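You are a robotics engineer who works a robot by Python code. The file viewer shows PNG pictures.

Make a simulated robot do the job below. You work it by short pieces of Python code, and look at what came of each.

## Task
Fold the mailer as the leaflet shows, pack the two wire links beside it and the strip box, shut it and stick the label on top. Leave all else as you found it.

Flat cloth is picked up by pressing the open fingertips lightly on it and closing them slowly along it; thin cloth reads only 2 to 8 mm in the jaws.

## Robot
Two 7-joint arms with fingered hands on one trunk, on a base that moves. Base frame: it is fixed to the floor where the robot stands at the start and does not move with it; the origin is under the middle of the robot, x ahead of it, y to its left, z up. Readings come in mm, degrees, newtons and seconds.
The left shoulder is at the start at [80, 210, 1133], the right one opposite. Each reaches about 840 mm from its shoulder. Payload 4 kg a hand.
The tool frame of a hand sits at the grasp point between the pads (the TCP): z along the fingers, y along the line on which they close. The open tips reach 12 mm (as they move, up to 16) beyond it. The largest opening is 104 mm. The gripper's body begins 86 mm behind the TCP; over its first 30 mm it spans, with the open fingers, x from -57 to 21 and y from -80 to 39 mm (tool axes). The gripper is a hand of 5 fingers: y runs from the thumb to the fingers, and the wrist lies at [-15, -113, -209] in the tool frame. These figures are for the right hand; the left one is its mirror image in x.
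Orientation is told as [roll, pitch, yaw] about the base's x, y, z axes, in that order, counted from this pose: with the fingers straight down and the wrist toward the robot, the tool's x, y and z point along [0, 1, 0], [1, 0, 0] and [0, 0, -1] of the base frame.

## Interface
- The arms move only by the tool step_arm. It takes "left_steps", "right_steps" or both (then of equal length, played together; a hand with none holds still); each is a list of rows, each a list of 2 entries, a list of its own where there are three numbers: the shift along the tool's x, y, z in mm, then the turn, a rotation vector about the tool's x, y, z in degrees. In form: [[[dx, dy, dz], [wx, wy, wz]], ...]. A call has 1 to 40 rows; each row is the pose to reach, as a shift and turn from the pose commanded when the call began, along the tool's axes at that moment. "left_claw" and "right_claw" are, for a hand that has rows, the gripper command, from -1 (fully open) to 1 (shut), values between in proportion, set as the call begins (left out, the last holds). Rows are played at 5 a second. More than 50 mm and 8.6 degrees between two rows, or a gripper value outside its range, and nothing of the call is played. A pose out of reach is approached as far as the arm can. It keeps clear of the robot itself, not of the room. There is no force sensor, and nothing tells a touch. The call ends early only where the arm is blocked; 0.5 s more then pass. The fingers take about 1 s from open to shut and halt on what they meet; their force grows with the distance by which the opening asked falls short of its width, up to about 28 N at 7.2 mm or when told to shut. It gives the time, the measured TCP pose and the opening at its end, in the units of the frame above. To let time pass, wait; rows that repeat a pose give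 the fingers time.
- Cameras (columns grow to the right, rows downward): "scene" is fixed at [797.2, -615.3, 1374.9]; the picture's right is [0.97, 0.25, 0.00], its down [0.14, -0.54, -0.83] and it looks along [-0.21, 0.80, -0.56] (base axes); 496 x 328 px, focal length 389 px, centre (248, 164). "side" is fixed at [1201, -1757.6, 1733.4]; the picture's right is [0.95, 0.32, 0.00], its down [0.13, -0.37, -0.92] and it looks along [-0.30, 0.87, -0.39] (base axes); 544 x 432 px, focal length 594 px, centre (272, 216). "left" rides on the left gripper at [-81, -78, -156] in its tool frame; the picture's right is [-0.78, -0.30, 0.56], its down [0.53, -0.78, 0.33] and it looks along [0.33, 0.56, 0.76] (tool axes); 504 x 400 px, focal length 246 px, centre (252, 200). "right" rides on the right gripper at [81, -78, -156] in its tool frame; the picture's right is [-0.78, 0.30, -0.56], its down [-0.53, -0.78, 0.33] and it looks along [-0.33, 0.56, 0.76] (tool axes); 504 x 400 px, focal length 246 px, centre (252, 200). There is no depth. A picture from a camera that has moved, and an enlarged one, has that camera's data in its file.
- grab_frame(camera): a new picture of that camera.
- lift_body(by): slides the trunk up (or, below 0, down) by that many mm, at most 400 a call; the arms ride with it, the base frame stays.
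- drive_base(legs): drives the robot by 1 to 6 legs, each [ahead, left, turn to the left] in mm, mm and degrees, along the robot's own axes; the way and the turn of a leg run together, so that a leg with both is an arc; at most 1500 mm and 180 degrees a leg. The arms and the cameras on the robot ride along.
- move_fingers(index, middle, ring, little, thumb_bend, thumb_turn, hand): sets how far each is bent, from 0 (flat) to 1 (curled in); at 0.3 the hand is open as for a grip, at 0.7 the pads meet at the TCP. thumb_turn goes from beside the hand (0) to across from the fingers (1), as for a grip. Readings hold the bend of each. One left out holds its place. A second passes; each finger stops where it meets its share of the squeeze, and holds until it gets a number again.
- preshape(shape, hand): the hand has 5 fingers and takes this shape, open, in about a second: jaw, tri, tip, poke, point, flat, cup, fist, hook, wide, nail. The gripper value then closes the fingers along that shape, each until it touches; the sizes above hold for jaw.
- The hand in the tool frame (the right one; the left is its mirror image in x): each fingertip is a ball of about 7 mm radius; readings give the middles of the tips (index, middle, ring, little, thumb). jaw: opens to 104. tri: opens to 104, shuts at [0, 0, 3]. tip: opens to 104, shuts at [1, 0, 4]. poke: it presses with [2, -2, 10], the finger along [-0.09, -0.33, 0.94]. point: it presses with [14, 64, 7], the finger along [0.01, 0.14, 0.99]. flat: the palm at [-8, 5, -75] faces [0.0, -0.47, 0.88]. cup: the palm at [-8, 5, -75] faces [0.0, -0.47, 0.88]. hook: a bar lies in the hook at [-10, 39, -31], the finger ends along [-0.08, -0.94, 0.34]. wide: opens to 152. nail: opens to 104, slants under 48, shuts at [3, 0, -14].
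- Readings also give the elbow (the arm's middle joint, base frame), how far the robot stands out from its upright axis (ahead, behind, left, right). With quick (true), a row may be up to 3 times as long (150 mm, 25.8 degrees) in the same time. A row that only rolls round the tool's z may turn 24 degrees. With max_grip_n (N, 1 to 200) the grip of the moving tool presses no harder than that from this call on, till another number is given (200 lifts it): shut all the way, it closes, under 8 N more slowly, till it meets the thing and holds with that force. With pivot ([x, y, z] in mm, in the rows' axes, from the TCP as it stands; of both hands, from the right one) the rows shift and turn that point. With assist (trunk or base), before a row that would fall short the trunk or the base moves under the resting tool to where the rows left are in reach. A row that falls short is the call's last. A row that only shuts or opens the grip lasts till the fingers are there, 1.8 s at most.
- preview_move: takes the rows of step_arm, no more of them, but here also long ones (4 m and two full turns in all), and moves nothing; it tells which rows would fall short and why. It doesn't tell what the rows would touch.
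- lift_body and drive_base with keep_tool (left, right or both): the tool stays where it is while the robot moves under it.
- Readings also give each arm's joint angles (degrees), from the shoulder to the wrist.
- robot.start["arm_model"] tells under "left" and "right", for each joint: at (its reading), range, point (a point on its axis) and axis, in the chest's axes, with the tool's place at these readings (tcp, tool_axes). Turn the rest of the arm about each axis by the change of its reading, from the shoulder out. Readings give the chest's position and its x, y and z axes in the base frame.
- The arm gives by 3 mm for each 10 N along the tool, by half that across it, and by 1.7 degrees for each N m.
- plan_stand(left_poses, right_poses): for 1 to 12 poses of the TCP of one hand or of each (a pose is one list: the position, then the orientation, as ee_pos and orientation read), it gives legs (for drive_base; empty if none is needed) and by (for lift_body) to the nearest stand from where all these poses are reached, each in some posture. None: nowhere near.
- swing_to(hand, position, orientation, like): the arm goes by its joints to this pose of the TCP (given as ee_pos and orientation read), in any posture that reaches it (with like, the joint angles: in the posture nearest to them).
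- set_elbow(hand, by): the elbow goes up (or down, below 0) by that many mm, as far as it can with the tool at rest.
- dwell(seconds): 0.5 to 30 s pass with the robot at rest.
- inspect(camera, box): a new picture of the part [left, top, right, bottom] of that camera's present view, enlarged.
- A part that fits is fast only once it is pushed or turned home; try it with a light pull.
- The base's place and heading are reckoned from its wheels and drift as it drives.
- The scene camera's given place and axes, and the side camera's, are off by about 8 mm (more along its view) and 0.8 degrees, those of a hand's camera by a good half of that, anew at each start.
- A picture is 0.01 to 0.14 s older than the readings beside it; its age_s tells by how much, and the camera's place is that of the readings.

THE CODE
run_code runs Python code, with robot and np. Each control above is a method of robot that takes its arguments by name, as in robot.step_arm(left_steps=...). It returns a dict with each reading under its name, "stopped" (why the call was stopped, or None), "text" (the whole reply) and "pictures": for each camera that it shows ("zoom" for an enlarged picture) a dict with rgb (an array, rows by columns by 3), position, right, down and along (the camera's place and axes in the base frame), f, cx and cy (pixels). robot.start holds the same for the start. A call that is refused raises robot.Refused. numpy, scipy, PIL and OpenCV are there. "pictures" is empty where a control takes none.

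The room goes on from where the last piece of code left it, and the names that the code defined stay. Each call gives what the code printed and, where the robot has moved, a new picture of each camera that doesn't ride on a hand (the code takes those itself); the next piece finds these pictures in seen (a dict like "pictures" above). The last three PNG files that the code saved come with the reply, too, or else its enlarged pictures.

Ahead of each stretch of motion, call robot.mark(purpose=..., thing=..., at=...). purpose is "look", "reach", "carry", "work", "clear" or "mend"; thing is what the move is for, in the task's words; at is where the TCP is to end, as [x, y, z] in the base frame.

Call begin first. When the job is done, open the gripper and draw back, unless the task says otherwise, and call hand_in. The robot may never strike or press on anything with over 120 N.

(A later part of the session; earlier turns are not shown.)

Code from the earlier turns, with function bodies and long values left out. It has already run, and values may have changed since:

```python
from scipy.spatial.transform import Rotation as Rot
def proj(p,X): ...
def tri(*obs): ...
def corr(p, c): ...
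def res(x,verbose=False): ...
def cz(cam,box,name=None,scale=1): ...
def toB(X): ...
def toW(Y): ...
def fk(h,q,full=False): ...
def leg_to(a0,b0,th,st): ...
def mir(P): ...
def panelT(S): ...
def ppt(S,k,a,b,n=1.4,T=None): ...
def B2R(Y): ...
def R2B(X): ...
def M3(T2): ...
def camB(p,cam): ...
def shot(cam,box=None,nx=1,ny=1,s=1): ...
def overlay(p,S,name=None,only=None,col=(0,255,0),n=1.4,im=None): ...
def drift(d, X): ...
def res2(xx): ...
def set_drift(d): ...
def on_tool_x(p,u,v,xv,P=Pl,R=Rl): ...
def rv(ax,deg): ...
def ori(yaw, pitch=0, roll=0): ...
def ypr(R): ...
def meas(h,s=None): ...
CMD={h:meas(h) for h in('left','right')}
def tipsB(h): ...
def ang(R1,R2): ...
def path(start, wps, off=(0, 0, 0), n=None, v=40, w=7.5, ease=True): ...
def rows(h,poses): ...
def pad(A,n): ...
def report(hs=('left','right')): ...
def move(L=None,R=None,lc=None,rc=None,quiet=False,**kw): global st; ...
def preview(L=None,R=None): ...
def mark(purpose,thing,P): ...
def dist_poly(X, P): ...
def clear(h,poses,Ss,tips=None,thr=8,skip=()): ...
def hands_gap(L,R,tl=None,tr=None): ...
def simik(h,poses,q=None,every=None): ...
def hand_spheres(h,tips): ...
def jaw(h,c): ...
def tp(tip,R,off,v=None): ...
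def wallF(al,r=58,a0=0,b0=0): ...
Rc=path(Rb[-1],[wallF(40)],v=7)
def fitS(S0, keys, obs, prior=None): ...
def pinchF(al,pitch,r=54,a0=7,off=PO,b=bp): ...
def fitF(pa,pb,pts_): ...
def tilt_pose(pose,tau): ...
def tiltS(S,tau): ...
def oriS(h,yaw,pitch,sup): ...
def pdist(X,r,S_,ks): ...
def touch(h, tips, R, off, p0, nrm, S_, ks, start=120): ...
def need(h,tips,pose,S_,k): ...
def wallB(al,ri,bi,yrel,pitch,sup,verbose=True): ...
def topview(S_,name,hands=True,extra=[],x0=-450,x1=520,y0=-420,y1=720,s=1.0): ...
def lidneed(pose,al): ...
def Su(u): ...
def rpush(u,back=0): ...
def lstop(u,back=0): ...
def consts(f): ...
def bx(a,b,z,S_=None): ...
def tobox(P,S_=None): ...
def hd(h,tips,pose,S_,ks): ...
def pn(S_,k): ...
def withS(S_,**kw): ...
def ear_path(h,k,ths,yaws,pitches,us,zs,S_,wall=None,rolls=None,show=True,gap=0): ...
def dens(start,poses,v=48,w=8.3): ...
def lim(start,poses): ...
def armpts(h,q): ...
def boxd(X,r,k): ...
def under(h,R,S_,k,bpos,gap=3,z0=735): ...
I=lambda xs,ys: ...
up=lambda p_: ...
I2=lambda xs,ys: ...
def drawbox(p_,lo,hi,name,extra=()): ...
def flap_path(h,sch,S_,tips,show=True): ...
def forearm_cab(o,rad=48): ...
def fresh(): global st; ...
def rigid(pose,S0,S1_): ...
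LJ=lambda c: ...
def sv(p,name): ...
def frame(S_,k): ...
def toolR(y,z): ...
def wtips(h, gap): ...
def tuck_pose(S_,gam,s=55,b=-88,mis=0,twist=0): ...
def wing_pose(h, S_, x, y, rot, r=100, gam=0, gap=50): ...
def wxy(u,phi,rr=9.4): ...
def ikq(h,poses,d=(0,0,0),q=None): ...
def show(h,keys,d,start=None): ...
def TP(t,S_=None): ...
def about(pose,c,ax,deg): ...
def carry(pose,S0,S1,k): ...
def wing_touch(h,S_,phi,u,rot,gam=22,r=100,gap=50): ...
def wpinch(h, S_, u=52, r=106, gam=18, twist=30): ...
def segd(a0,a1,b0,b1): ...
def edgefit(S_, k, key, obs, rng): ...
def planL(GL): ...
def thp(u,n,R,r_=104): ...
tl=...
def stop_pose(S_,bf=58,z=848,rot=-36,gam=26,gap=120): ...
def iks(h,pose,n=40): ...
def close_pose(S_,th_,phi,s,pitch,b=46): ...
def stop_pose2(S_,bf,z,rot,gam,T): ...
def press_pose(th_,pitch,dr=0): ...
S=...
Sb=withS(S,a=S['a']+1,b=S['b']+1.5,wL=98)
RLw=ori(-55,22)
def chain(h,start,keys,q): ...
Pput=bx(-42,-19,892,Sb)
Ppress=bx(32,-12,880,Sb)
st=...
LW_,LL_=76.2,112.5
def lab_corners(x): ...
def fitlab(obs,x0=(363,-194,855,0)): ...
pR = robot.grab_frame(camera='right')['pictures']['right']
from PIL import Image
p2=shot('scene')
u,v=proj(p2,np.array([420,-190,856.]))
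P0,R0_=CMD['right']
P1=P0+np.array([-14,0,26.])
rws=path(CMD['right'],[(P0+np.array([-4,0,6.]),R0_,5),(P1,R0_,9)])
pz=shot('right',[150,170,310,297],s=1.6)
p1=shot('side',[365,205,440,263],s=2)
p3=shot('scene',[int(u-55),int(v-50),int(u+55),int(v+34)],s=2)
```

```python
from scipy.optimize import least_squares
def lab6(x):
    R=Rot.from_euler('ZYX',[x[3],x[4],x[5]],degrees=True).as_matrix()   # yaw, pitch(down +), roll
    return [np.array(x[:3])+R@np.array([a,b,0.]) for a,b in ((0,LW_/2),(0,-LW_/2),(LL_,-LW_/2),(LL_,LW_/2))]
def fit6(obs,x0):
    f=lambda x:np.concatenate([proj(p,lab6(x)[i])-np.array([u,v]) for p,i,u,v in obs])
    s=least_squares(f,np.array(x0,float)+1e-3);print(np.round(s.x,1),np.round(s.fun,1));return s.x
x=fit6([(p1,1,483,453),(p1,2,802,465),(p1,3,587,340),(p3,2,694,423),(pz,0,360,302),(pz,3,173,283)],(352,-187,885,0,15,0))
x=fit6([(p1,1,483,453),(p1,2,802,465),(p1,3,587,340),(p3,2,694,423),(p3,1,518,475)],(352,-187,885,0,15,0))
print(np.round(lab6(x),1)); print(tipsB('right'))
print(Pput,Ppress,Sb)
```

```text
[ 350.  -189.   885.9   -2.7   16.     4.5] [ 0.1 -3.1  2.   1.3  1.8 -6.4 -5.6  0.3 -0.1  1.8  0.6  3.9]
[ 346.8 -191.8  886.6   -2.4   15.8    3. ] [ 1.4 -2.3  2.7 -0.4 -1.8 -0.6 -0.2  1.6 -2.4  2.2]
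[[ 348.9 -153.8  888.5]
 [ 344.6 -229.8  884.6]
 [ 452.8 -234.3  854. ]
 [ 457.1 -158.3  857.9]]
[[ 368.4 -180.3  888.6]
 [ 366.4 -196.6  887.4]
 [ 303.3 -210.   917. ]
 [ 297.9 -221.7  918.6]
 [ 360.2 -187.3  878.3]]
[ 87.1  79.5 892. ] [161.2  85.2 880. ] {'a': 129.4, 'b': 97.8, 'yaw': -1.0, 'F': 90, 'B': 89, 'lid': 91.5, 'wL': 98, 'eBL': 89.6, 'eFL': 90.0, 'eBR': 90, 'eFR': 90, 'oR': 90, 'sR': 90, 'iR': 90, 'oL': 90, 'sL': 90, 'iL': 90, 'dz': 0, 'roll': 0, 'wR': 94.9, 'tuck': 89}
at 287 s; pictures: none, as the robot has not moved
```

```python
Phov=bx(-45,-19,962,Sb)
for pm,pe in ((30,50),(38,50),(45,52),(57,57)):
    print('---',pm,pe)
    wps=[(np.array([345,-180,945.]),ori(-3,54),22),(np.array([290,-135,985.]),ori(-3,(54+pm)/2),32),(np.array([190,-25,992.]),ori(-3,pm),36),(np.array([105,60,980.]),ori(-3,(pm+pe)/2),30),(Phov,ori(-2,pe),18)]
    rr=path(CMD['right'],wps)
    dn=path(rr[-1],[(bx(-42,-19,890,Sb),ori(-2,57),12)])
    o=simik('right',rr+dn,every=3)
    print(len(rr),'max dq',np.abs(np.diff([x[0] for x in o],axis=0)).max(0).round(0))
```

```text
--- 30 50
right 0 q [1.0, 34.0, 22.0, 44.0, 102.0, -37.0, -118.0] elb [-111.5  -11.6  981.9] wr [ 124.4 -190.   927.9] e 0.0
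right 3 q [5.0, 26.0, 8.0, 70.0, 71.0, -31.0, -74.0] elb [-152.4  -10.4  962.9] wr [  96.4 -172.1 1011.4] e 0.0
right 6 q [1.0, 15.0, 6.0, 98.0, 33.0, -44.0, -32.0] elb [-198.8   15.2  947.1] wr [  40.2 -107.  1082.6] e 0.0
right 9 q [-8.0, 4.0, 2.0, 117.0, 13.0, -56.0, -12.0] elb [-251.9   34.5  941.1] wr [ -15.3  -27.7 1115.9] e 0.0
right 12 q [-13.0, -19.0, -7.0, 128.0, -5.0, -35.0, 3.0] elb [-371.9   47.1  964.8] wr [ -95.2   39.4 1082. ] e 0.0
right 15 q [-2.0, -39.0, -18.0, 122.0, -23.0, 3.0, 12.0] elb [-449.6   90.  1018.8] wr [-149.5   72.7 1009.6] e 0.0
right 18 q [1.0, -38.0, -17.0, 113.0, -23.0, 14.0, 12.0] elb [-445.1  102.  1018.3] wr [-150.4   72.8  966.4] e 0.0
right 21 q [4.0, -37.0, -17.0, 104.0, -22.0, 24.0, 10.0] elb [-435.3  109.6 1012.7] wr [-150.7   72.8  923.2] e 0.0
right 22 q [5.0, -36.0, -17.0, 101.0, -22.0, 28.0, 10.0] elb [-431.1  111.1 1010. ] wr [-150.6   72.8  908.8] e 0.0
16 max dq [ 5.  8.  6. 11. 19. 15. 23.]
--- 38 50
right 0 q [1.0, 34.0, 22.0, 44.0, 102.0, -37.0, -118.0] elb [-111.5  -11.6  981.9] wr [ 124.4 -190.   927.9] e 0.0
right 3 q [4.0, 25.0, 10.0, 69.0, 75.0, -31.0, -78.0] elb [-153.    -7.9  962.3] wr [  95.2 -172.1 1005.6] e 0.001
right 6 q [-0.0, 12.0, 7.0, 97.0, 41.0, -38.0, -40.0] elb [-212.6   21.5  944.4] wr [  32.6 -106.6 1062.2] e 0.0
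right 9 q [-8.0, -2.0, 4.0, 117.0, 18.0, -41.0, -17.0] elb [-285.3   41.9  942.6] wr [ -30.4  -26.9 1086.6] e 0.0
right 12 q [-9.0, -23.0, -9.0, 126.0, -3.0, -24.0, -0.0] elb [-389.5   56.9  973.5] wr [-102.8   39.8 1062.6] e 0.0
right 15 q [-3.0, -38.0, -17.0, 122.0, -14.0, 2.0, 3.0] elb [-449.7   87.8 1018.4] wr [-149.5   72.8 1009.6] e 0.0
right 18 q [-2.0, -38.0, -16.0, 113.0, -14.0, 13.0, 3.0] elb [-446.4   90.9 1016.3] wr [-150.4   72.8  966.4] e 0.0
right 21 q [-1.0, -36.0, -15.0, 104.0, -13.0, 24.0, 3.0] elb [-437.9   93.  1009.9] wr [-150.7   72.8  923.2] e 0.0
right 22 q [-0.0, -35.0, -15.0, 101.0, -13.0, 27.0, 3.0] elb [-434.    93.3 1007. ] wr [-150.6   72.8  908.8] e 0.0
16 max dq [ 3.  7.  6. 11. 16. 10. 19.]
--- 45 52
right 0 q [1.0, 34.0, 22.0, 44.0, 102.0, -37.0, -118.0] elb [-111.5  -11.6  981.9] wr [ 124.4 -190.   927.9] e 0.0
right 3 q [3.0, 25.0, 11.0, 69.0, 78.0, -31.0, -82.0] elb [-153.2   -5.8  961.9] wr [  94.3 -172.  1000.5] e 0.0
right 6 q [-1.0, 10.0, 8.0, 96.0, 50.0, -32.0, -49.0] elb [-223.   26.  943.] wr [  27.4 -106.3 1043.8] e 0.0
right 9 q [-8.0, -7.0, 3.0, 115.0, 26.0, -29.0, -25.0] elb [-308.9   47.1  946.1] wr [ -40.3  -26.4 1059.5] e 0.0
right 12 q [-4.0, -26.0, -12.0, 124.0, 6.0, -13.0, -12.0] elb [-401.8   71.4  981.6] wr [-108.9   40.1 1042.1] e 0.0
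right 15 q [-5.0, -38.0, -16.0, 120.0, 3.0, 6.0, -12.0] elb [-451.2   79.9 1017.9] wr [-151.1   72.8 1001.4] e 0.0
right 18 q [-8.0, -37.0, -14.0, 112.0, 3.0, 15.0, -11.0] elb [-447.3   71.  1013. ] wr [-151.1   72.8  961.7] e 0.0
right 21 q [-9.0, -35.0, -12.0, 104.0, 3.0, 24.0, -10.0] elb [-439.4   64.7 1005.8] wr [-150.8   72.8  922. ] e 0.0
right 22 q [-10.0, -34.0, -12.0, 101.0, 3.0, 26.0, -9.0] elb [-436.    63.1 1002.9] wr [-150.6   72.8  908.8] e 0.0
16 max dq [ 3.  7.  6. 11. 13.  7. 15.]
--- 57 57
right 0 q [1.0, 34.0, 22.0, 44.0, 102.0, -37.0, -118.0] elb [-111.5  -11.6  981.9] wr [ 124.4 -190.   927.9] e 0.0
right 3 q [2.0, 25.0, 13.0, 68.0, 84.0, -31.0, -89.0] elb [-153.4   -2.5  961.4] wr [  93.1 -171.9  991.7] e 0.0
right 6 q [-2.0, 7.0, 10.0, 92.0, 75.0, -26.0, -74.0] elb [-235.8   31.8  941.7] wr [  22.  -106.1 1011.6] e 0.0
right 9 q [-9.0, -12.0, 4.0, 109.0, 76.0, -13.0, -74.0] elb [-333.8   51.6  951.9] wr [ -49.3  -25.9 1010.8] e 0.0
right 12 q [8.0, -31.0, -17.0, 118.0, 113.0, -11.0, -122.0] elb [-408.   107.6  993.1] wr [-115.1   40.4 1003.5] e 0.0
right 15 q [21.0, -45.0, -24.0, 116.0, 120.0, -26.0, -139.0] elb [-429.9  175.1 1041. ] wr [-153.6   72.9  980.8] e 0.0
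right 18 q [25.0, -44.0, -23.0, 110.0, 123.0, -31.0, -143.0] elb [-417.8  183.8 1037.2] wr [-152.3   72.9  949.9] e 0.0
right 21 q [28.0, -42.0, -23.0, 103.0, 126.0, -36.0, -146.0] elb [-405.3  188.  1030.9] wr [-151.    72.9  919. ] e 0.0
right 22 q [29.0, -41.0, -23.0, 101.0, 126.0, -37.0, -147.0] elb [-401.   188.6 1028.4] wr [-150.6   72.9  908.8] e 0.0
16 max dq [17.  7. 14. 10. 28.  6. 31.]
at 287 s; pictures: none, as the robot has not moved
```

```python
pm,pe=40,52
wps=[(np.array([345,-180,945.]),ori(-3,54),22),(np.array([290,-135,988.]),ori(-3,(54+pm)/2),30),(np.array([190,-25,995.]),ori(-3,pm),34),(np.array([105,60,982.]),ori(-3,(pm+pe)/2),28),(Phov,ori(-2,pe),16)]
rr=path(CMD['right'],wps)
clear('right',rr,Sb); hands_gap([CMD['left']],rr)
move(R=rr)
pz=shot('right'); 
pz2=shot('right',[110,150,350,340],s=1.6); sv(pz2,'a.png')
p1=shot('side',[242,185,340,260],s=2); sv(p1,'b.png')
p3=shot('scene',[180,80,330,200],s=2.2); sv(p3,'c.png')
```

```text
right near: {}
hands (132.2, 'cam', 'cam', 14)
right P [ 84.   77.9 962.6] ypr [-2.1 52.   0.1] err [-0.  -1.7  0.6] 0.1 gap 1.7 q [-4.0, -39.0, -17.0, 120.0, -9.0, 6.0, -1.0] elbow [-452.    85.8 1018.4]
t 291.6 stopped None chest z 1241.4
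at 292 s; pictures: scene, side, a.png, b.png, c.png
```

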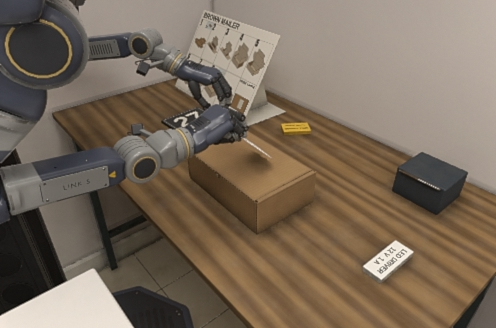

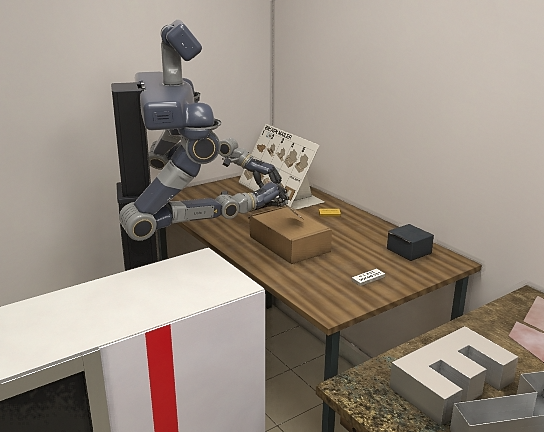

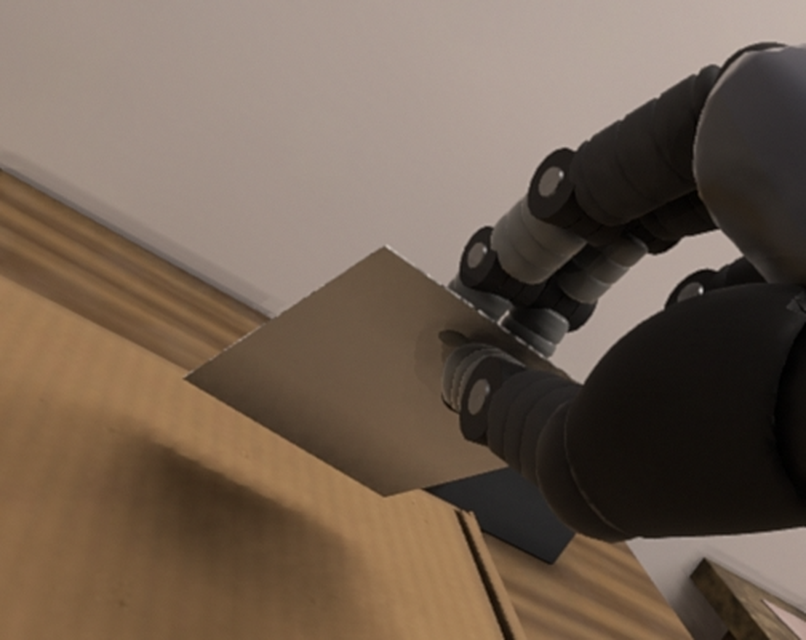

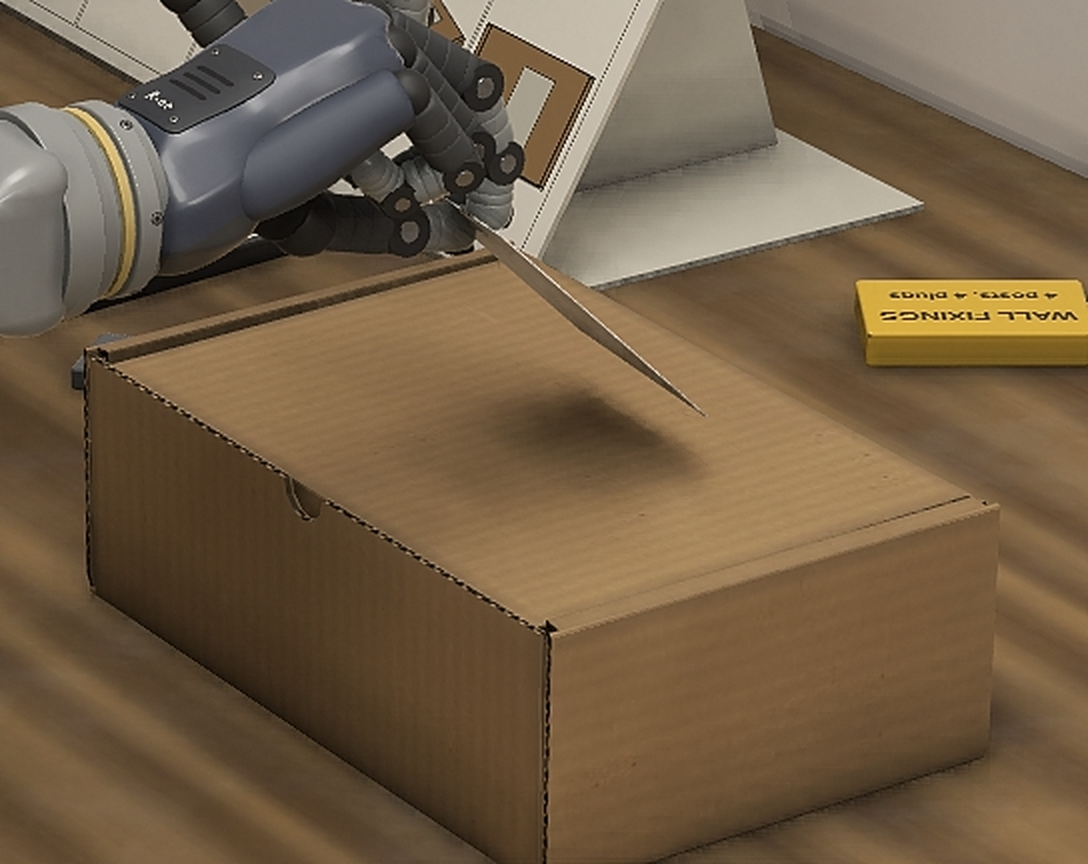

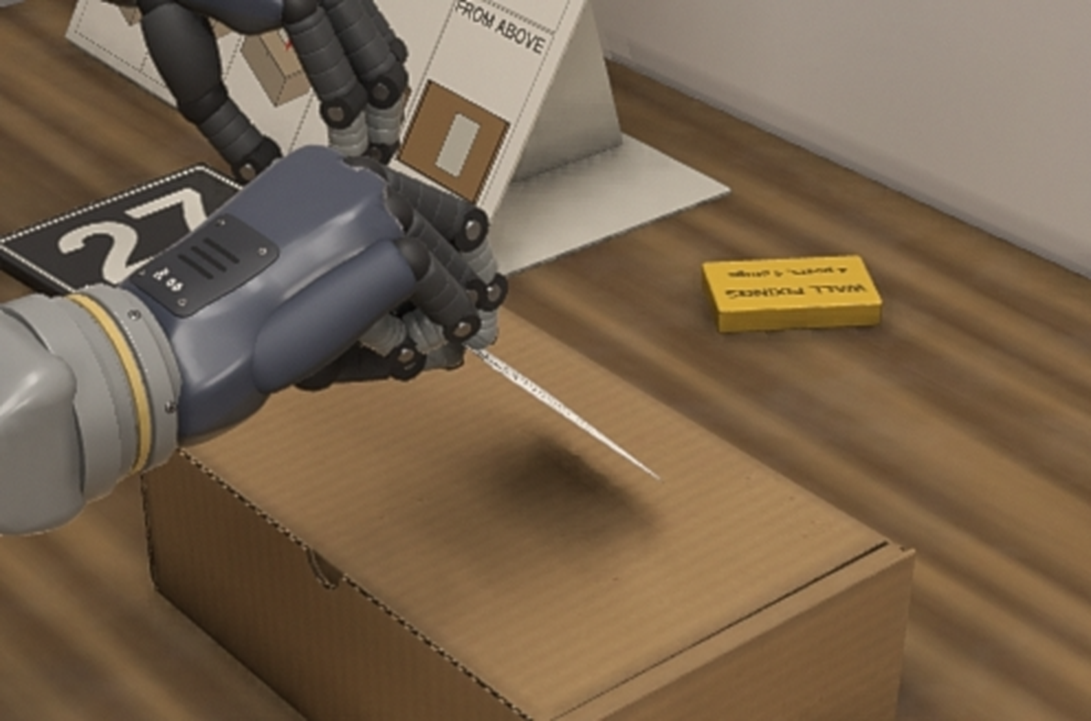

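```python
x=fit6([(pz2,0,386,246),(pz2,3,186,378),(pz2,2,384,496),(p1,2,705,414),(p1,3,582,331),(p3,2,660,479)],(75,78,968,0,40,0))
x2=fit6([(pz2,0,386,246),(pz2,3,186,378),(pz2,2,384,496)],x)
for xx in (x,x2): print(np.round([tobox(c,Sb) for c in lab6(xx)],1))
print(np.round([tobox(c,Sb) for c in tipsB('right')],1))
pl=shot('scene',[226,85,256,112],s=1.5); sv(pl,'a.png')
pL=shot('left'); Image.fromarray(pL['rgb']).resize((1008,800),Image.LANCZOS).save('b.png')
```

```text
[ 79.5  78.4 970.3  -1.5  45.4   3.7] [-1.  -0.5 -2.2  2.4  1.5  4.   2.7 -0.3 -2.4 -6.6  3.   0.2]
[ 83.6  76.7 969.5  -1.1  45.5   4. ] [ 0.  0. -0.  0.  0.  0.]
[[-47.5  17.7 972. ]
 [-51.6 -58.3 968.6]
 [ 27.4 -59.  888.5]
 [ 31.6  17.  892. ]]
[[-43.5  16.1 971.4]
 [-47.3 -59.9 967.7]
 [ 31.6 -60.  887.5]
 [ 35.4  16.  891.2]]
[[ -39.4  -13.   964.9]
 [ -41.   -30.   963.7]
 [ -99.8  -45.1  998.9]
 [-105.4  -56.4 1000.9]
 [ -47.   -20.7  956.6]]
at 292 s; pictures: a.png, b.png
```

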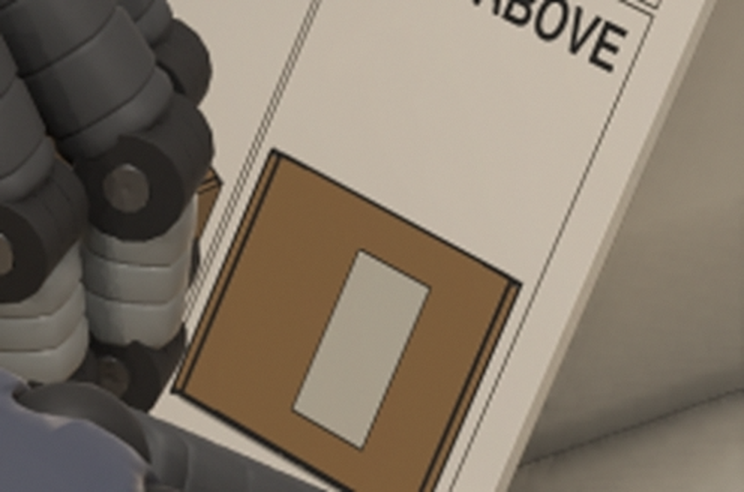

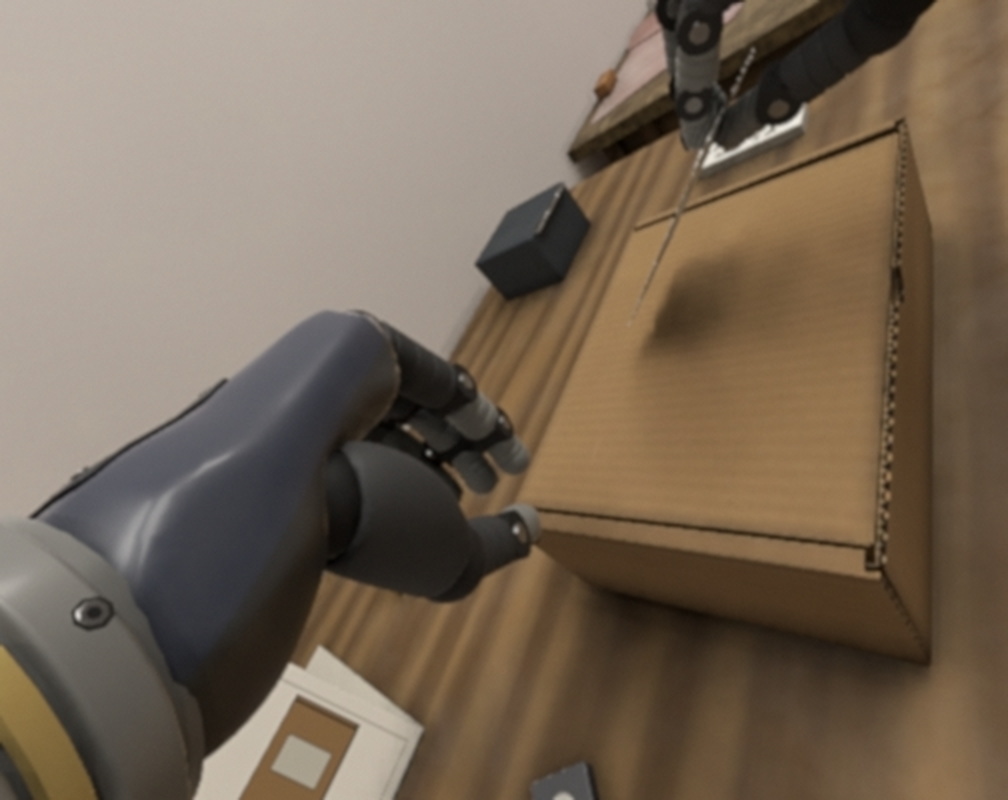

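```python
print('BR fixed',tobox(tri((p1,705,414),(p3,660,479)),S))
Pc,Rc=meas('right')
grip=np.array([-43.5,-21,960.5]); gt=Rc.T@(bx(*grip,Sb)-Pc); print('grip in tool',gt)
far=56.; Lg=102.
def putpose(th,pitch,dz=0):
    R=ori(-1.3,pitch); g=bx(far-Lg*np.cos(np.radians(th)),-19.5,870.5+Lg*np.sin(np.radians(th))+dz,Sb); return (g-R@gt,R)
wps=[(*putpose(42,56,7),12),(*putpose(40,57),6),(*putpose(32,58),10),(*putpose(22,58),10),(*putpose(12.5,58),7)]
rr=path(CMD['right'],wps); print(len(rr),tobox(rr[-1][0],Sb))
clear('right',rr,Sb,thr=15)
o=simik('right',rr,every=3)
tl=np.array(st['left_fingertips']); print(np.round(tl@RLw.T,1))
print('R tips at end',np.round([tobox(rr[-1][0]+rr[-1][1]@t,Sb) for t in np.array(st['right_fingertips'])],1))
```

```text
Traceback (most recent call last):
  File "code231", line 1, in <module>
    print('BR fixed',tobox(tri((p1,705,414),(p3,660,479)),S))
                     ~~~~~^^^^^^^^^^^^^^^^^^^^^^^^^^^^^^^^^^
  File "code78", line 6, in tobox
    d=np.array(P,float)-[S_['a'],S_['b'],0]
      ~~~~~~~~^^^^^^^^^
ValueError: setting an array element with a sequence. The requested array has an inhomogeneous shape after 1 dimensions. The detected shape was (2,) + inhomogeneous part.
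at 292 s; pictures: none, as the robot has not moved
```

```python
r_=tri((p1,705,414),(p3,660,479)); print('BR fixed',tobox(r_[0],S),r_[1])
Pc,Rc=meas('right')
grip=np.array([-43.5,-21,960.5]); gt=Rc.T@(bx(*grip,Sb)-Pc); print('grip in tool',gt)
far=56.; Lg=102.
def putpose(th,pitch,dz=0):
    R=ori(-1.3,pitch); g=bx(far-Lg*np.cos(np.radians(th)),-19.5,870.5+Lg*np.sin(np.radians(th))+dz,Sb); return (g-R@gt,R)
wps=[(*putpose(42,56,7),12),(*putpose(40,57),6),(*putpose(32,58),10),(*putpose(22,58),10),(*putpose(12.5,58),7)]
rr=path(CMD['right'],wps); print(len(rr),tobox(rr[-1][0],Sb))
clear('right',rr,Sb,thr=15)
o=simik('right',rr,every=3)
tl=np.array(st['left_fingertips']); print(np.round(tl@RLw.T,1))
print('R tips at end',np.round([tobox(rr[-1][0]+rr[-1][1]@t,Sb) for t in np.array(st['right_fingertips'])],1))
```

```text
BR fixed [ 28.5 -55.8 887.7] [0.1, 0.1]
grip in tool [-0.3 -0.7  2.5]
10 [-45.3 -19.2 894.5]
right near: {'lid': (11.3, 'thumb_tip', 9)}
right 0 q [-4.0, -35.0, -16.0, 116.0, -9.0, 8.0, -1.0] elb [-437.5   83.  1006.4] wr [-137.6   71.3  988.5] e 0.0
right 3 q [-4.0, -33.0, -15.0, 110.0, -8.0, 16.0, 0.0] elb [-429.7   79.2  999.8] wr [-132.1   69.4  958. ] e 0.001
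right 6 q [-5.0, -35.0, -13.0, 105.0, -8.0, 24.0, 0.0] elb [-438.1   79.8 1006.2] wr [-147.6   69.7  929.2] e 0.001
right 9 q [-5.0, -35.0, -13.0, 101.0, -8.0, 28.0, 0.0] elb [-438.5   80.  1006.5] wr [-154.1   69.8  909.2] e 0.0
[[  2.5 -14.5   0.7]
 [ 17.2  -4.4   0.9]
 [ 29.3   5.4   5.2]
 [ 40.5  17.3  16.2]
 [ -6.1   9.7  -7.7]]
R tips at end [[ -40.1  -11.5  897.4]
 [ -41.3  -28.5  896. ]
 [-103.3  -44.2  925. ]
 [-108.9  -55.6  926.5]
 [ -46.7  -19.2  888.3]]
at 292 s; pictures: none, as the robot has not moved
```

```python
thL=RLw@tl[4]
def Lth(a,b,z): return (bx(a,b,z+7,Sb)-thL,RLw)    # z = underside of the left thumb tip
ll=path(CMD['left'],[(bx(35,70,935,Sb),RLw),Lth(38,-12,897)],n=len(rr))
hands_gap(ll,rr); clear('left',ll,Sb,thr=15)
o=simik('left',ll+[Lth(38,-12,873),Lth(0,-19,868),Lth(-35,-19,868)],every=3)
mark('carry','label',rr[-1][0])
# distance of the left hand to the label on the way
nm,C,r=hand_spheres('left',st['left_fingertips'])
for (P,R),(Q,B) in zip(ll,rr):
    g=tobox(Q+B@gt,Sb); X=np.array([tobox(p,Sb) for p in P+C@R.T])
    e=np.array([far,0,870.5]); pts=np.array([[g[0]+(e[0]-g[0])*t,b_,g[2]+(e[2]-g[2])*t] for t in np.linspace(-.1,1,15) for b_ in np.linspace(-58,19,9)])
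    print(round((np.linalg.norm(X[:,None]-pts[None],axis=-1)-r[:,None]).min(),1),end=' ')
```

```text
hands (57.2, 'thumb', 'index_tip', 9)
left near: {}
left 0 q [-76.0, -38.0, 58.0, 126.0, 36.0, -43.0, -5.0] elb [-110.5  622.5 1009.9] wr [  62.5  388.9 1086.5] e 0.0
left 3 q [-86.0, -24.0, 64.0, 121.0, 26.0, -50.0, -4.0] elb [-94.6 558.9 970.1] wr [  71.3  336.8 1086.5] e 0.0
left 6 q [-98.0, -8.0, 76.0, 115.0, 18.0, -55.0, -11.0] elb [-109.   478.6  944.7] wr [  76.8  285.3 1080.7] e 0.0
left 9 q [-96.0, 15.0, 81.0, 106.0, 10.0, -55.0, -29.0] elb [-163.3  370.5  951.3] wr [  80.2  234.4 1063.3] e 0.0
left 12 q [-76.0, 92.0, 147.0, 110.0, 12.0, -60.0, -137.0] elb [-153.7  134.3 1270.1] wr [   7.1  228.7 1034.2] e 0.0
95.4 79.3 64.9 52.8 45.3 41.9 34.8 29.1 26.2 21.4
at 292 s; pictures: none, as the robot has not moved
```

```python
move(L=ll,R=rr)
pz2=shot('right',[110,150,350,340],s=1.6); sv(pz2,'a.png')
p1=shot('side',[242,195,340,270],s=2); sv(p1,'b.png')
p3=shot('scene',[180,100,330,220],s=2.2); sv(p3,'c.png')
print(np.round([tobox(c,Sb) for c in tipsB('right')],1)); print(np.round([tobox(c,Sb) for c in tipsB('left')],1))
```

```text
left P [170.7  75.6 911.9] ypr [-55.   21.8   0.1] err [-2.5  0.1  0.2] 0.2 gap 11.1 q [-84.0, 6.0, 62.0, 107.0, 10.0, -53.0, -18.0] elbow [-134.9  409.2  943. ]
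right P [ 85.1  77.9 895.5] ypr [-1.6 58.1 -0.2] err [ 1.4 -1.5  1. ] 0.4 gap 0.2 q [-4.0, -35.0, -13.0, 101.0, -8.0, 28.0, -0.0] elbow [-439.1   80.7 1008.5]
t 294.8 stopped None chest z 1242.2
[[ -39.   -12.7  897.4]
 [ -40.   -29.9  897. ]
 [-102.1  -45.3  926. ]
 [-107.8  -56.6  927.5]
 [ -45.2  -20.7  887.9]]
[[ 44.4 -36.  912.6]
 [ 59.  -25.6 912.8]
 [ 70.4 -15.6 916.2]
 [ 82.   -3.6 928.1]
 [ 35.5 -11.9 904.2]]
at 295 s; pictures: scene, side, a.png, b.png, c.png
```

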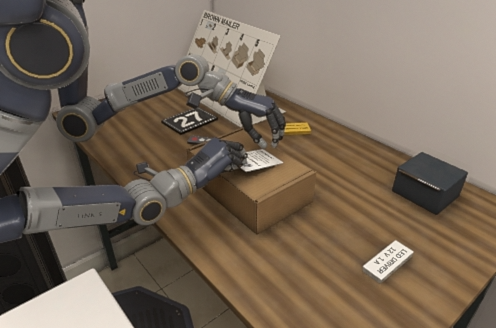

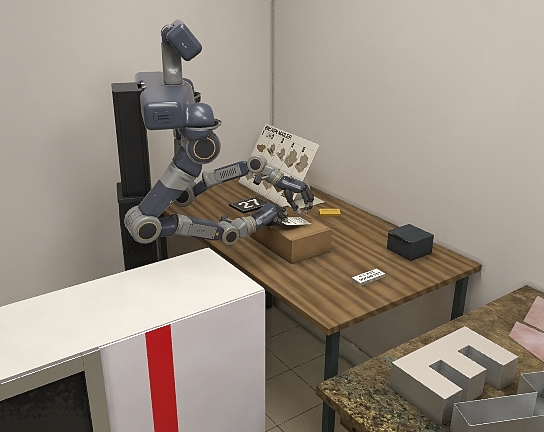

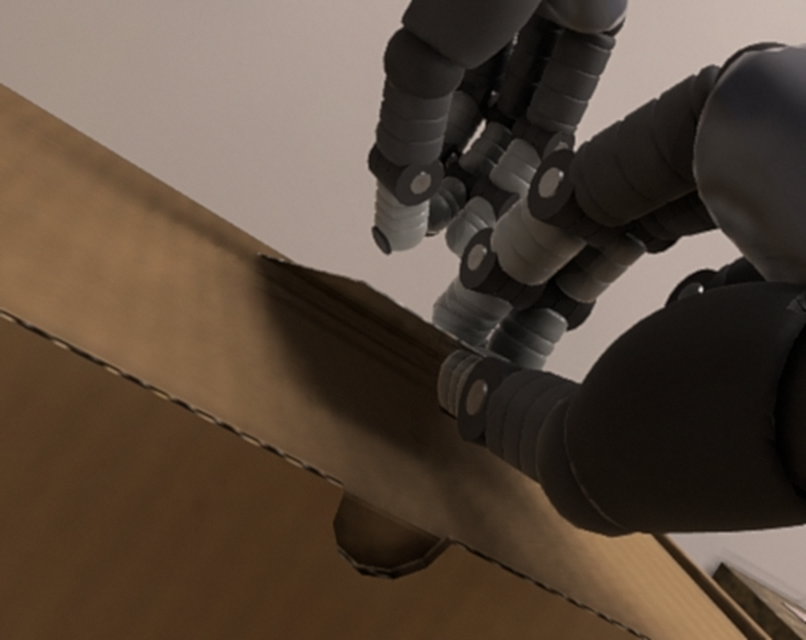

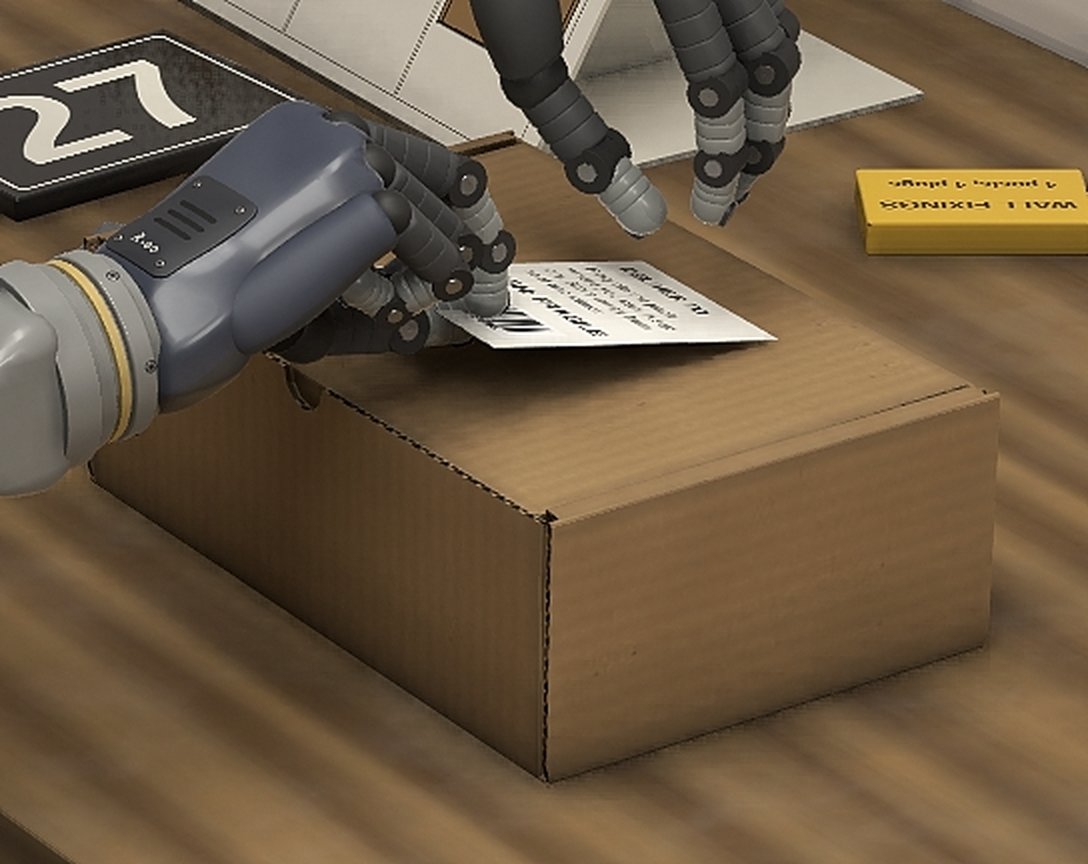

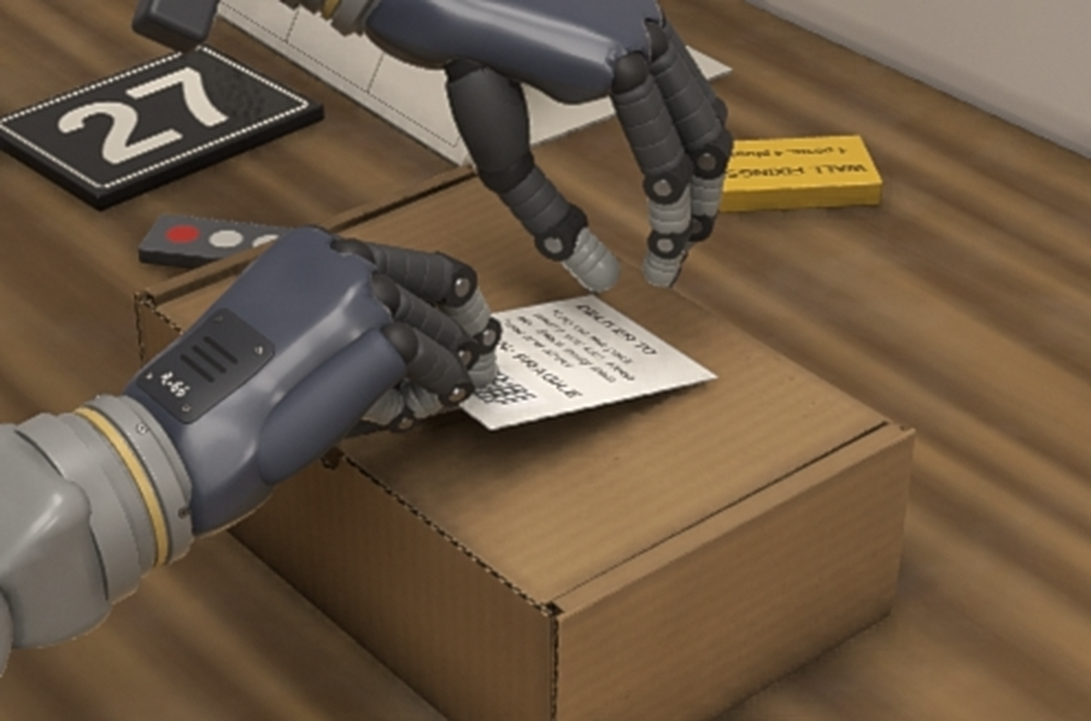

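```python
x=fit6([(p1,1,494,348),(p1,2,778,339),(p1,3,640,261),(p3,1,492,430),(p3,2,718,376),(p3,3,592,293)],(75,78,895,0,12,0))
print(np.round([tobox(c,S) for c in lab6(x)],1))
for a_,b_ in (((494,348),(492,430)),((778,339),(718,376)),((640,261),(592,293))):
    r_=tri((p1,*a_),(p3,*b_)); print(tobox(r_[0],S),r_[1])
# box corners for reference
for a_,b_ in (((550,520),(555,610)),((999,393),(914,430)),((546,782),None)):
    if b_: r_=tri((p1,*a_),(p3,*b_)); print('box',tobox(r_[0],S),r_[1])
lp=path(CMD['left'],[(*Lth(41,-17,882),10),(*Lth(41,-17,872),5)])
lp2=path(lp[-1],[(*Lth(36,-17,880),8),(*Lth(0,-19,880),15),(*Lth(0,-19,865),6),(*Lth(-10,-19,880),8),(*Lth(-36,-19,880),12),(*Lth(-36,-19,866),6)])
o=simik('left',lp+lp2,every=2)
```

```text
[ 73.6  77.5 893.2  -2.3  11.6  -0.1] [ 1.2  0.4 -0.7 -0.9  1.8 -1.1 -0.5 -0.3 -1.3  0.6 -0.9  1.7]
[[-53.7  18.3 893.2]
 [-55.3 -57.9 893.2]
 [ 54.8 -60.3 870.6]
 [ 56.5  15.9 870.6]]
[-56.3 -59.  894.1] [0.2, 0.2]
[ 56.  -59.6 869.9] [0.2, 0.2]
[ 58.2  18.1 869.2] [0.7, 0.7]
box [ -82.6 -126.   867.8] [0.1, 0.1]
box [  88.1 -132.6  870.1] [0.0, 0.0]
left 0 q [-83.0, 7.0, 62.0, 105.0, 11.0, -51.0, -19.0] elb [-135.2  406.3  943.5] wr [  82.4  230.6 1053.9] e 0.0
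left 2 q [-84.0, 6.0, 62.0, 103.0, 11.0, -48.0, -19.0] elb [-133.9  412.6  943. ] wr [  83.1  229.4 1041.7] e 0.0
left 4 q [-85.0, 5.0, 62.0, 104.0, 11.0, -49.0, -17.0] elb [-133.4  415.5  942.8] wr [  79.2  229.6 1045.9] e 0.001
left 6 q [-92.0, -3.0, 59.0, 108.0, 4.0, -47.0, -2.0] elb [-118.7  456.7  943.2] wr [  47.3  228.3 1046.2] e 0.0
left 8 q [-93.0, -5.0, 57.0, 107.0, 2.0, -45.0, 2.0] elb [-113.4  468.   944.4] wr [  42.1  228.2 1037.8] e 0.001
left 10 q [-93.0, -5.0, 56.0, 107.0, 1.0, -45.0, 4.0] elb [-111.9  470.9  944.8] wr [  40.3  228.2 1035.8] e 0.0
left 12 q [-94.0, -7.0, 54.0, 110.0, -2.0, -47.0, 9.0] elb [-107.5  478.4  946. ] wr [  25.9  228.4 1046.2] e 0.0
left 14 q [-94.0, -10.0, 49.0, 112.0, -7.0, -48.0, 17.0] elb [-98.8 493.4 949.1] wr [   6.1  228.8 1045.8] e 0.0
left 16 q [-94.0, -11.0, 48.0, 110.0, -8.0, -45.0, 19.0] elb [-95.8 499.7 950.8] wr [   6.1  228.9 1032.2] e 0.001
at 295 s; pictures: none, as the robot has not moved
```

```python
lp=path(CMD['left'],[(*Lth(43,-17,882),10),(*Lth(43,-17,870.5),5)])
mark('work','label',lp[-1][0])
move(L=lp)
print(np.round([tobox(c,Sb) for c in tipsB('left')],1))
p1=shot('side',[262,205,325,250],s=2); sv(p1,'b.png')
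pz2=shot('right',[150,190,310,310],s=1.6); sv(pz2,'a.png')
```

```text
left P [174.4  68.9 890. ] ypr [-55.   21.9  -0.1] err [-3.8 -1.4  4.8] 0.1 gap 11.5 q [-84.0, 6.0, 62.0, 103.0, 11.0, -48.0, -18.0] elbow [-131.5  412.8  941.5]
t 296.1 stopped None chest z 1242.3
[[ 48.2 -42.5 890.7]
 [ 62.8 -32.1 890.9]
 [ 74.2 -22.1 894.3]
 [ 85.7 -10.1 906.1]
 [ 40.8 -21.1 884.6]]
at 296 s; pictures: scene, side, b.png, a.png
```

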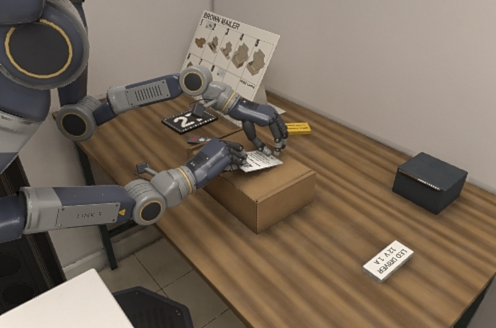

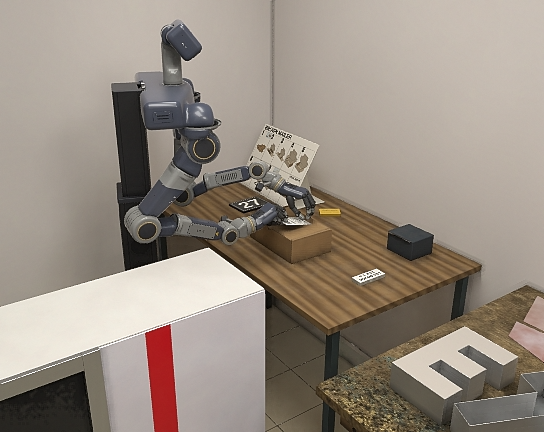

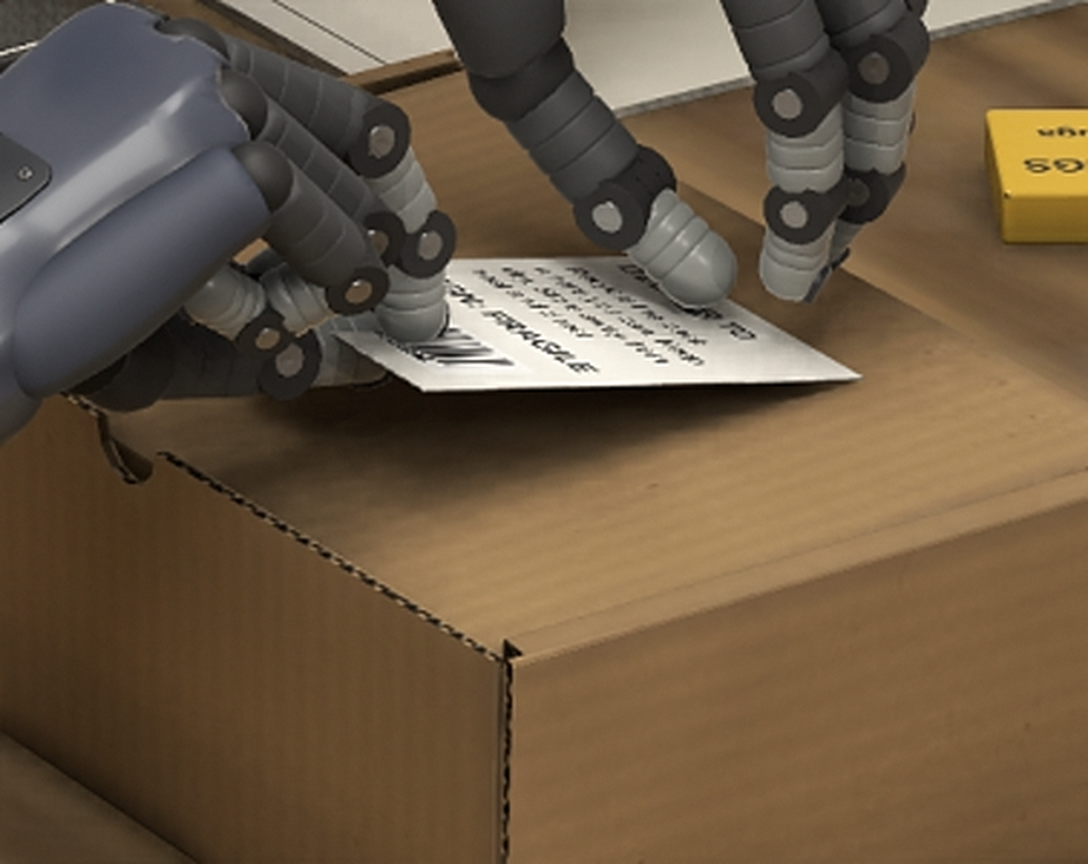

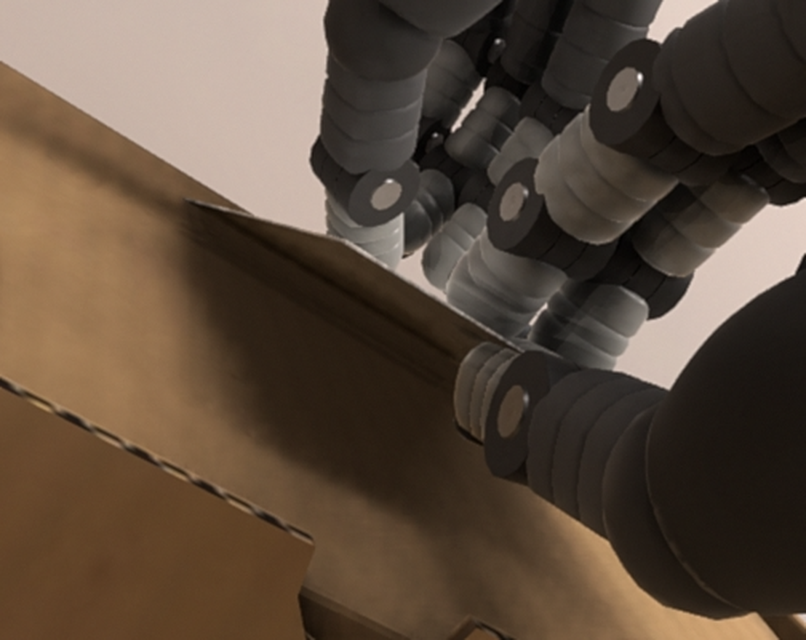

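```python
P0,R0_=CMD['right']
ex=bx(1,0,0,Sb)-bx(0,0,0,Sb); ey=bx(0,1,0,Sb)-bx(0,0,0,Sb); ez=np.array([0,0,1.])
rr=[(P0+0.5*ez,R0_),(P0-2*ex+1*ez,R0_)]+path((P0-2*ex+1*ez,R0_),[(P0-26*ex+1*ez,R0_,7),(P0-42*ex+12*ez-10*ey,R0_,12),(P0-52*ex+45*ez-75*ey,ori(-1.3,52),25)])
print(len(rr)); clear('right',rr,Sb,thr=12)
o=simik('right',rr,every=3)
mark('clear','label',rr[-1][0])
move(R=rr,rc=0.75)
p1=shot('side',[242,195,340,270],s=2); sv(p1,'b.png')
p3=shot('scene',[180,100,330,220],s=2.2); sv(p3,'c.png')
pz2=shot('right'); Image.fromarray(pz2['rgb']).resize((1008,800),Image.LANCZOS).save('a.png')
report(['left']); print(np.round([tobox(c,Sb) for c in tipsB('left')],1))
```

```text
11
right near: {'lid': (10.0, 'thumb_tip', 0)}
right 0 q [-5.0, -35.0, -13.0, 101.0, -8.0, 28.0, 0.0] elb [-438.2   79.2 1007.7] wr [-154.    69.8  909.6] e 0.0
right 3 q [-5.0, -38.0, -12.0, 102.0, -8.0, 29.0, 0.0] elb [-448.9   79.9 1016.6] wr [-167.9   70.1  910.2] e 0.0
right 6 q [-7.0, -42.0, -10.0, 105.0, -9.0, 32.0, 1.0] elb [-467.2   78.  1033.2] wr [-190.8   65.8  915.5] e 0.0
right 9 q [-17.0, -47.0, 2.0, 115.0, -9.0, 23.0, 9.0] elb [-488.5   48.8 1052.5] wr [-203.9   22.8  959. ] e 0.0
right 10 q [-23.0, -48.0, 10.0, 119.0, -8.0, 19.0, 15.0] elb [-493.1   25.  1057.9] wr [-204.5   -4.4  978.9] e 0.0
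right P [ 26.4   5.2 940.3] ypr [-1.6 52.1  0.1] err [-4.1 -0.1  0.8] 0.3 gap 13.6 q [-23.0, -49.0, 10.0, 119.0, -7.0, 19.0, 15.0] elbow [-493.5   25.8 1061.6]
t 299.7 stopped None chest z 1240.9
left P [174.2  68.7 886. ] ypr [-55.1  21.7  -0.1] err [-4.  -1.7  0.8] 0.3 gap 11.4 q [-84.0, 5.0, 62.0, 103.0, 11.0, -48.0, -18.0] elbow [-131.5  412.8  941.5]
t 299.7 stopped None chest z 1240.9
[[ 48.  -42.8 886.7]
 [ 62.6 -32.4 886.8]
 [ 74.  -22.4 890.2]
 [ 85.6 -10.5 902.1]
 [ 38.3 -18.7 877.4]]
at 300 s; pictures: scene, side, b.png, c.png, a.png
```

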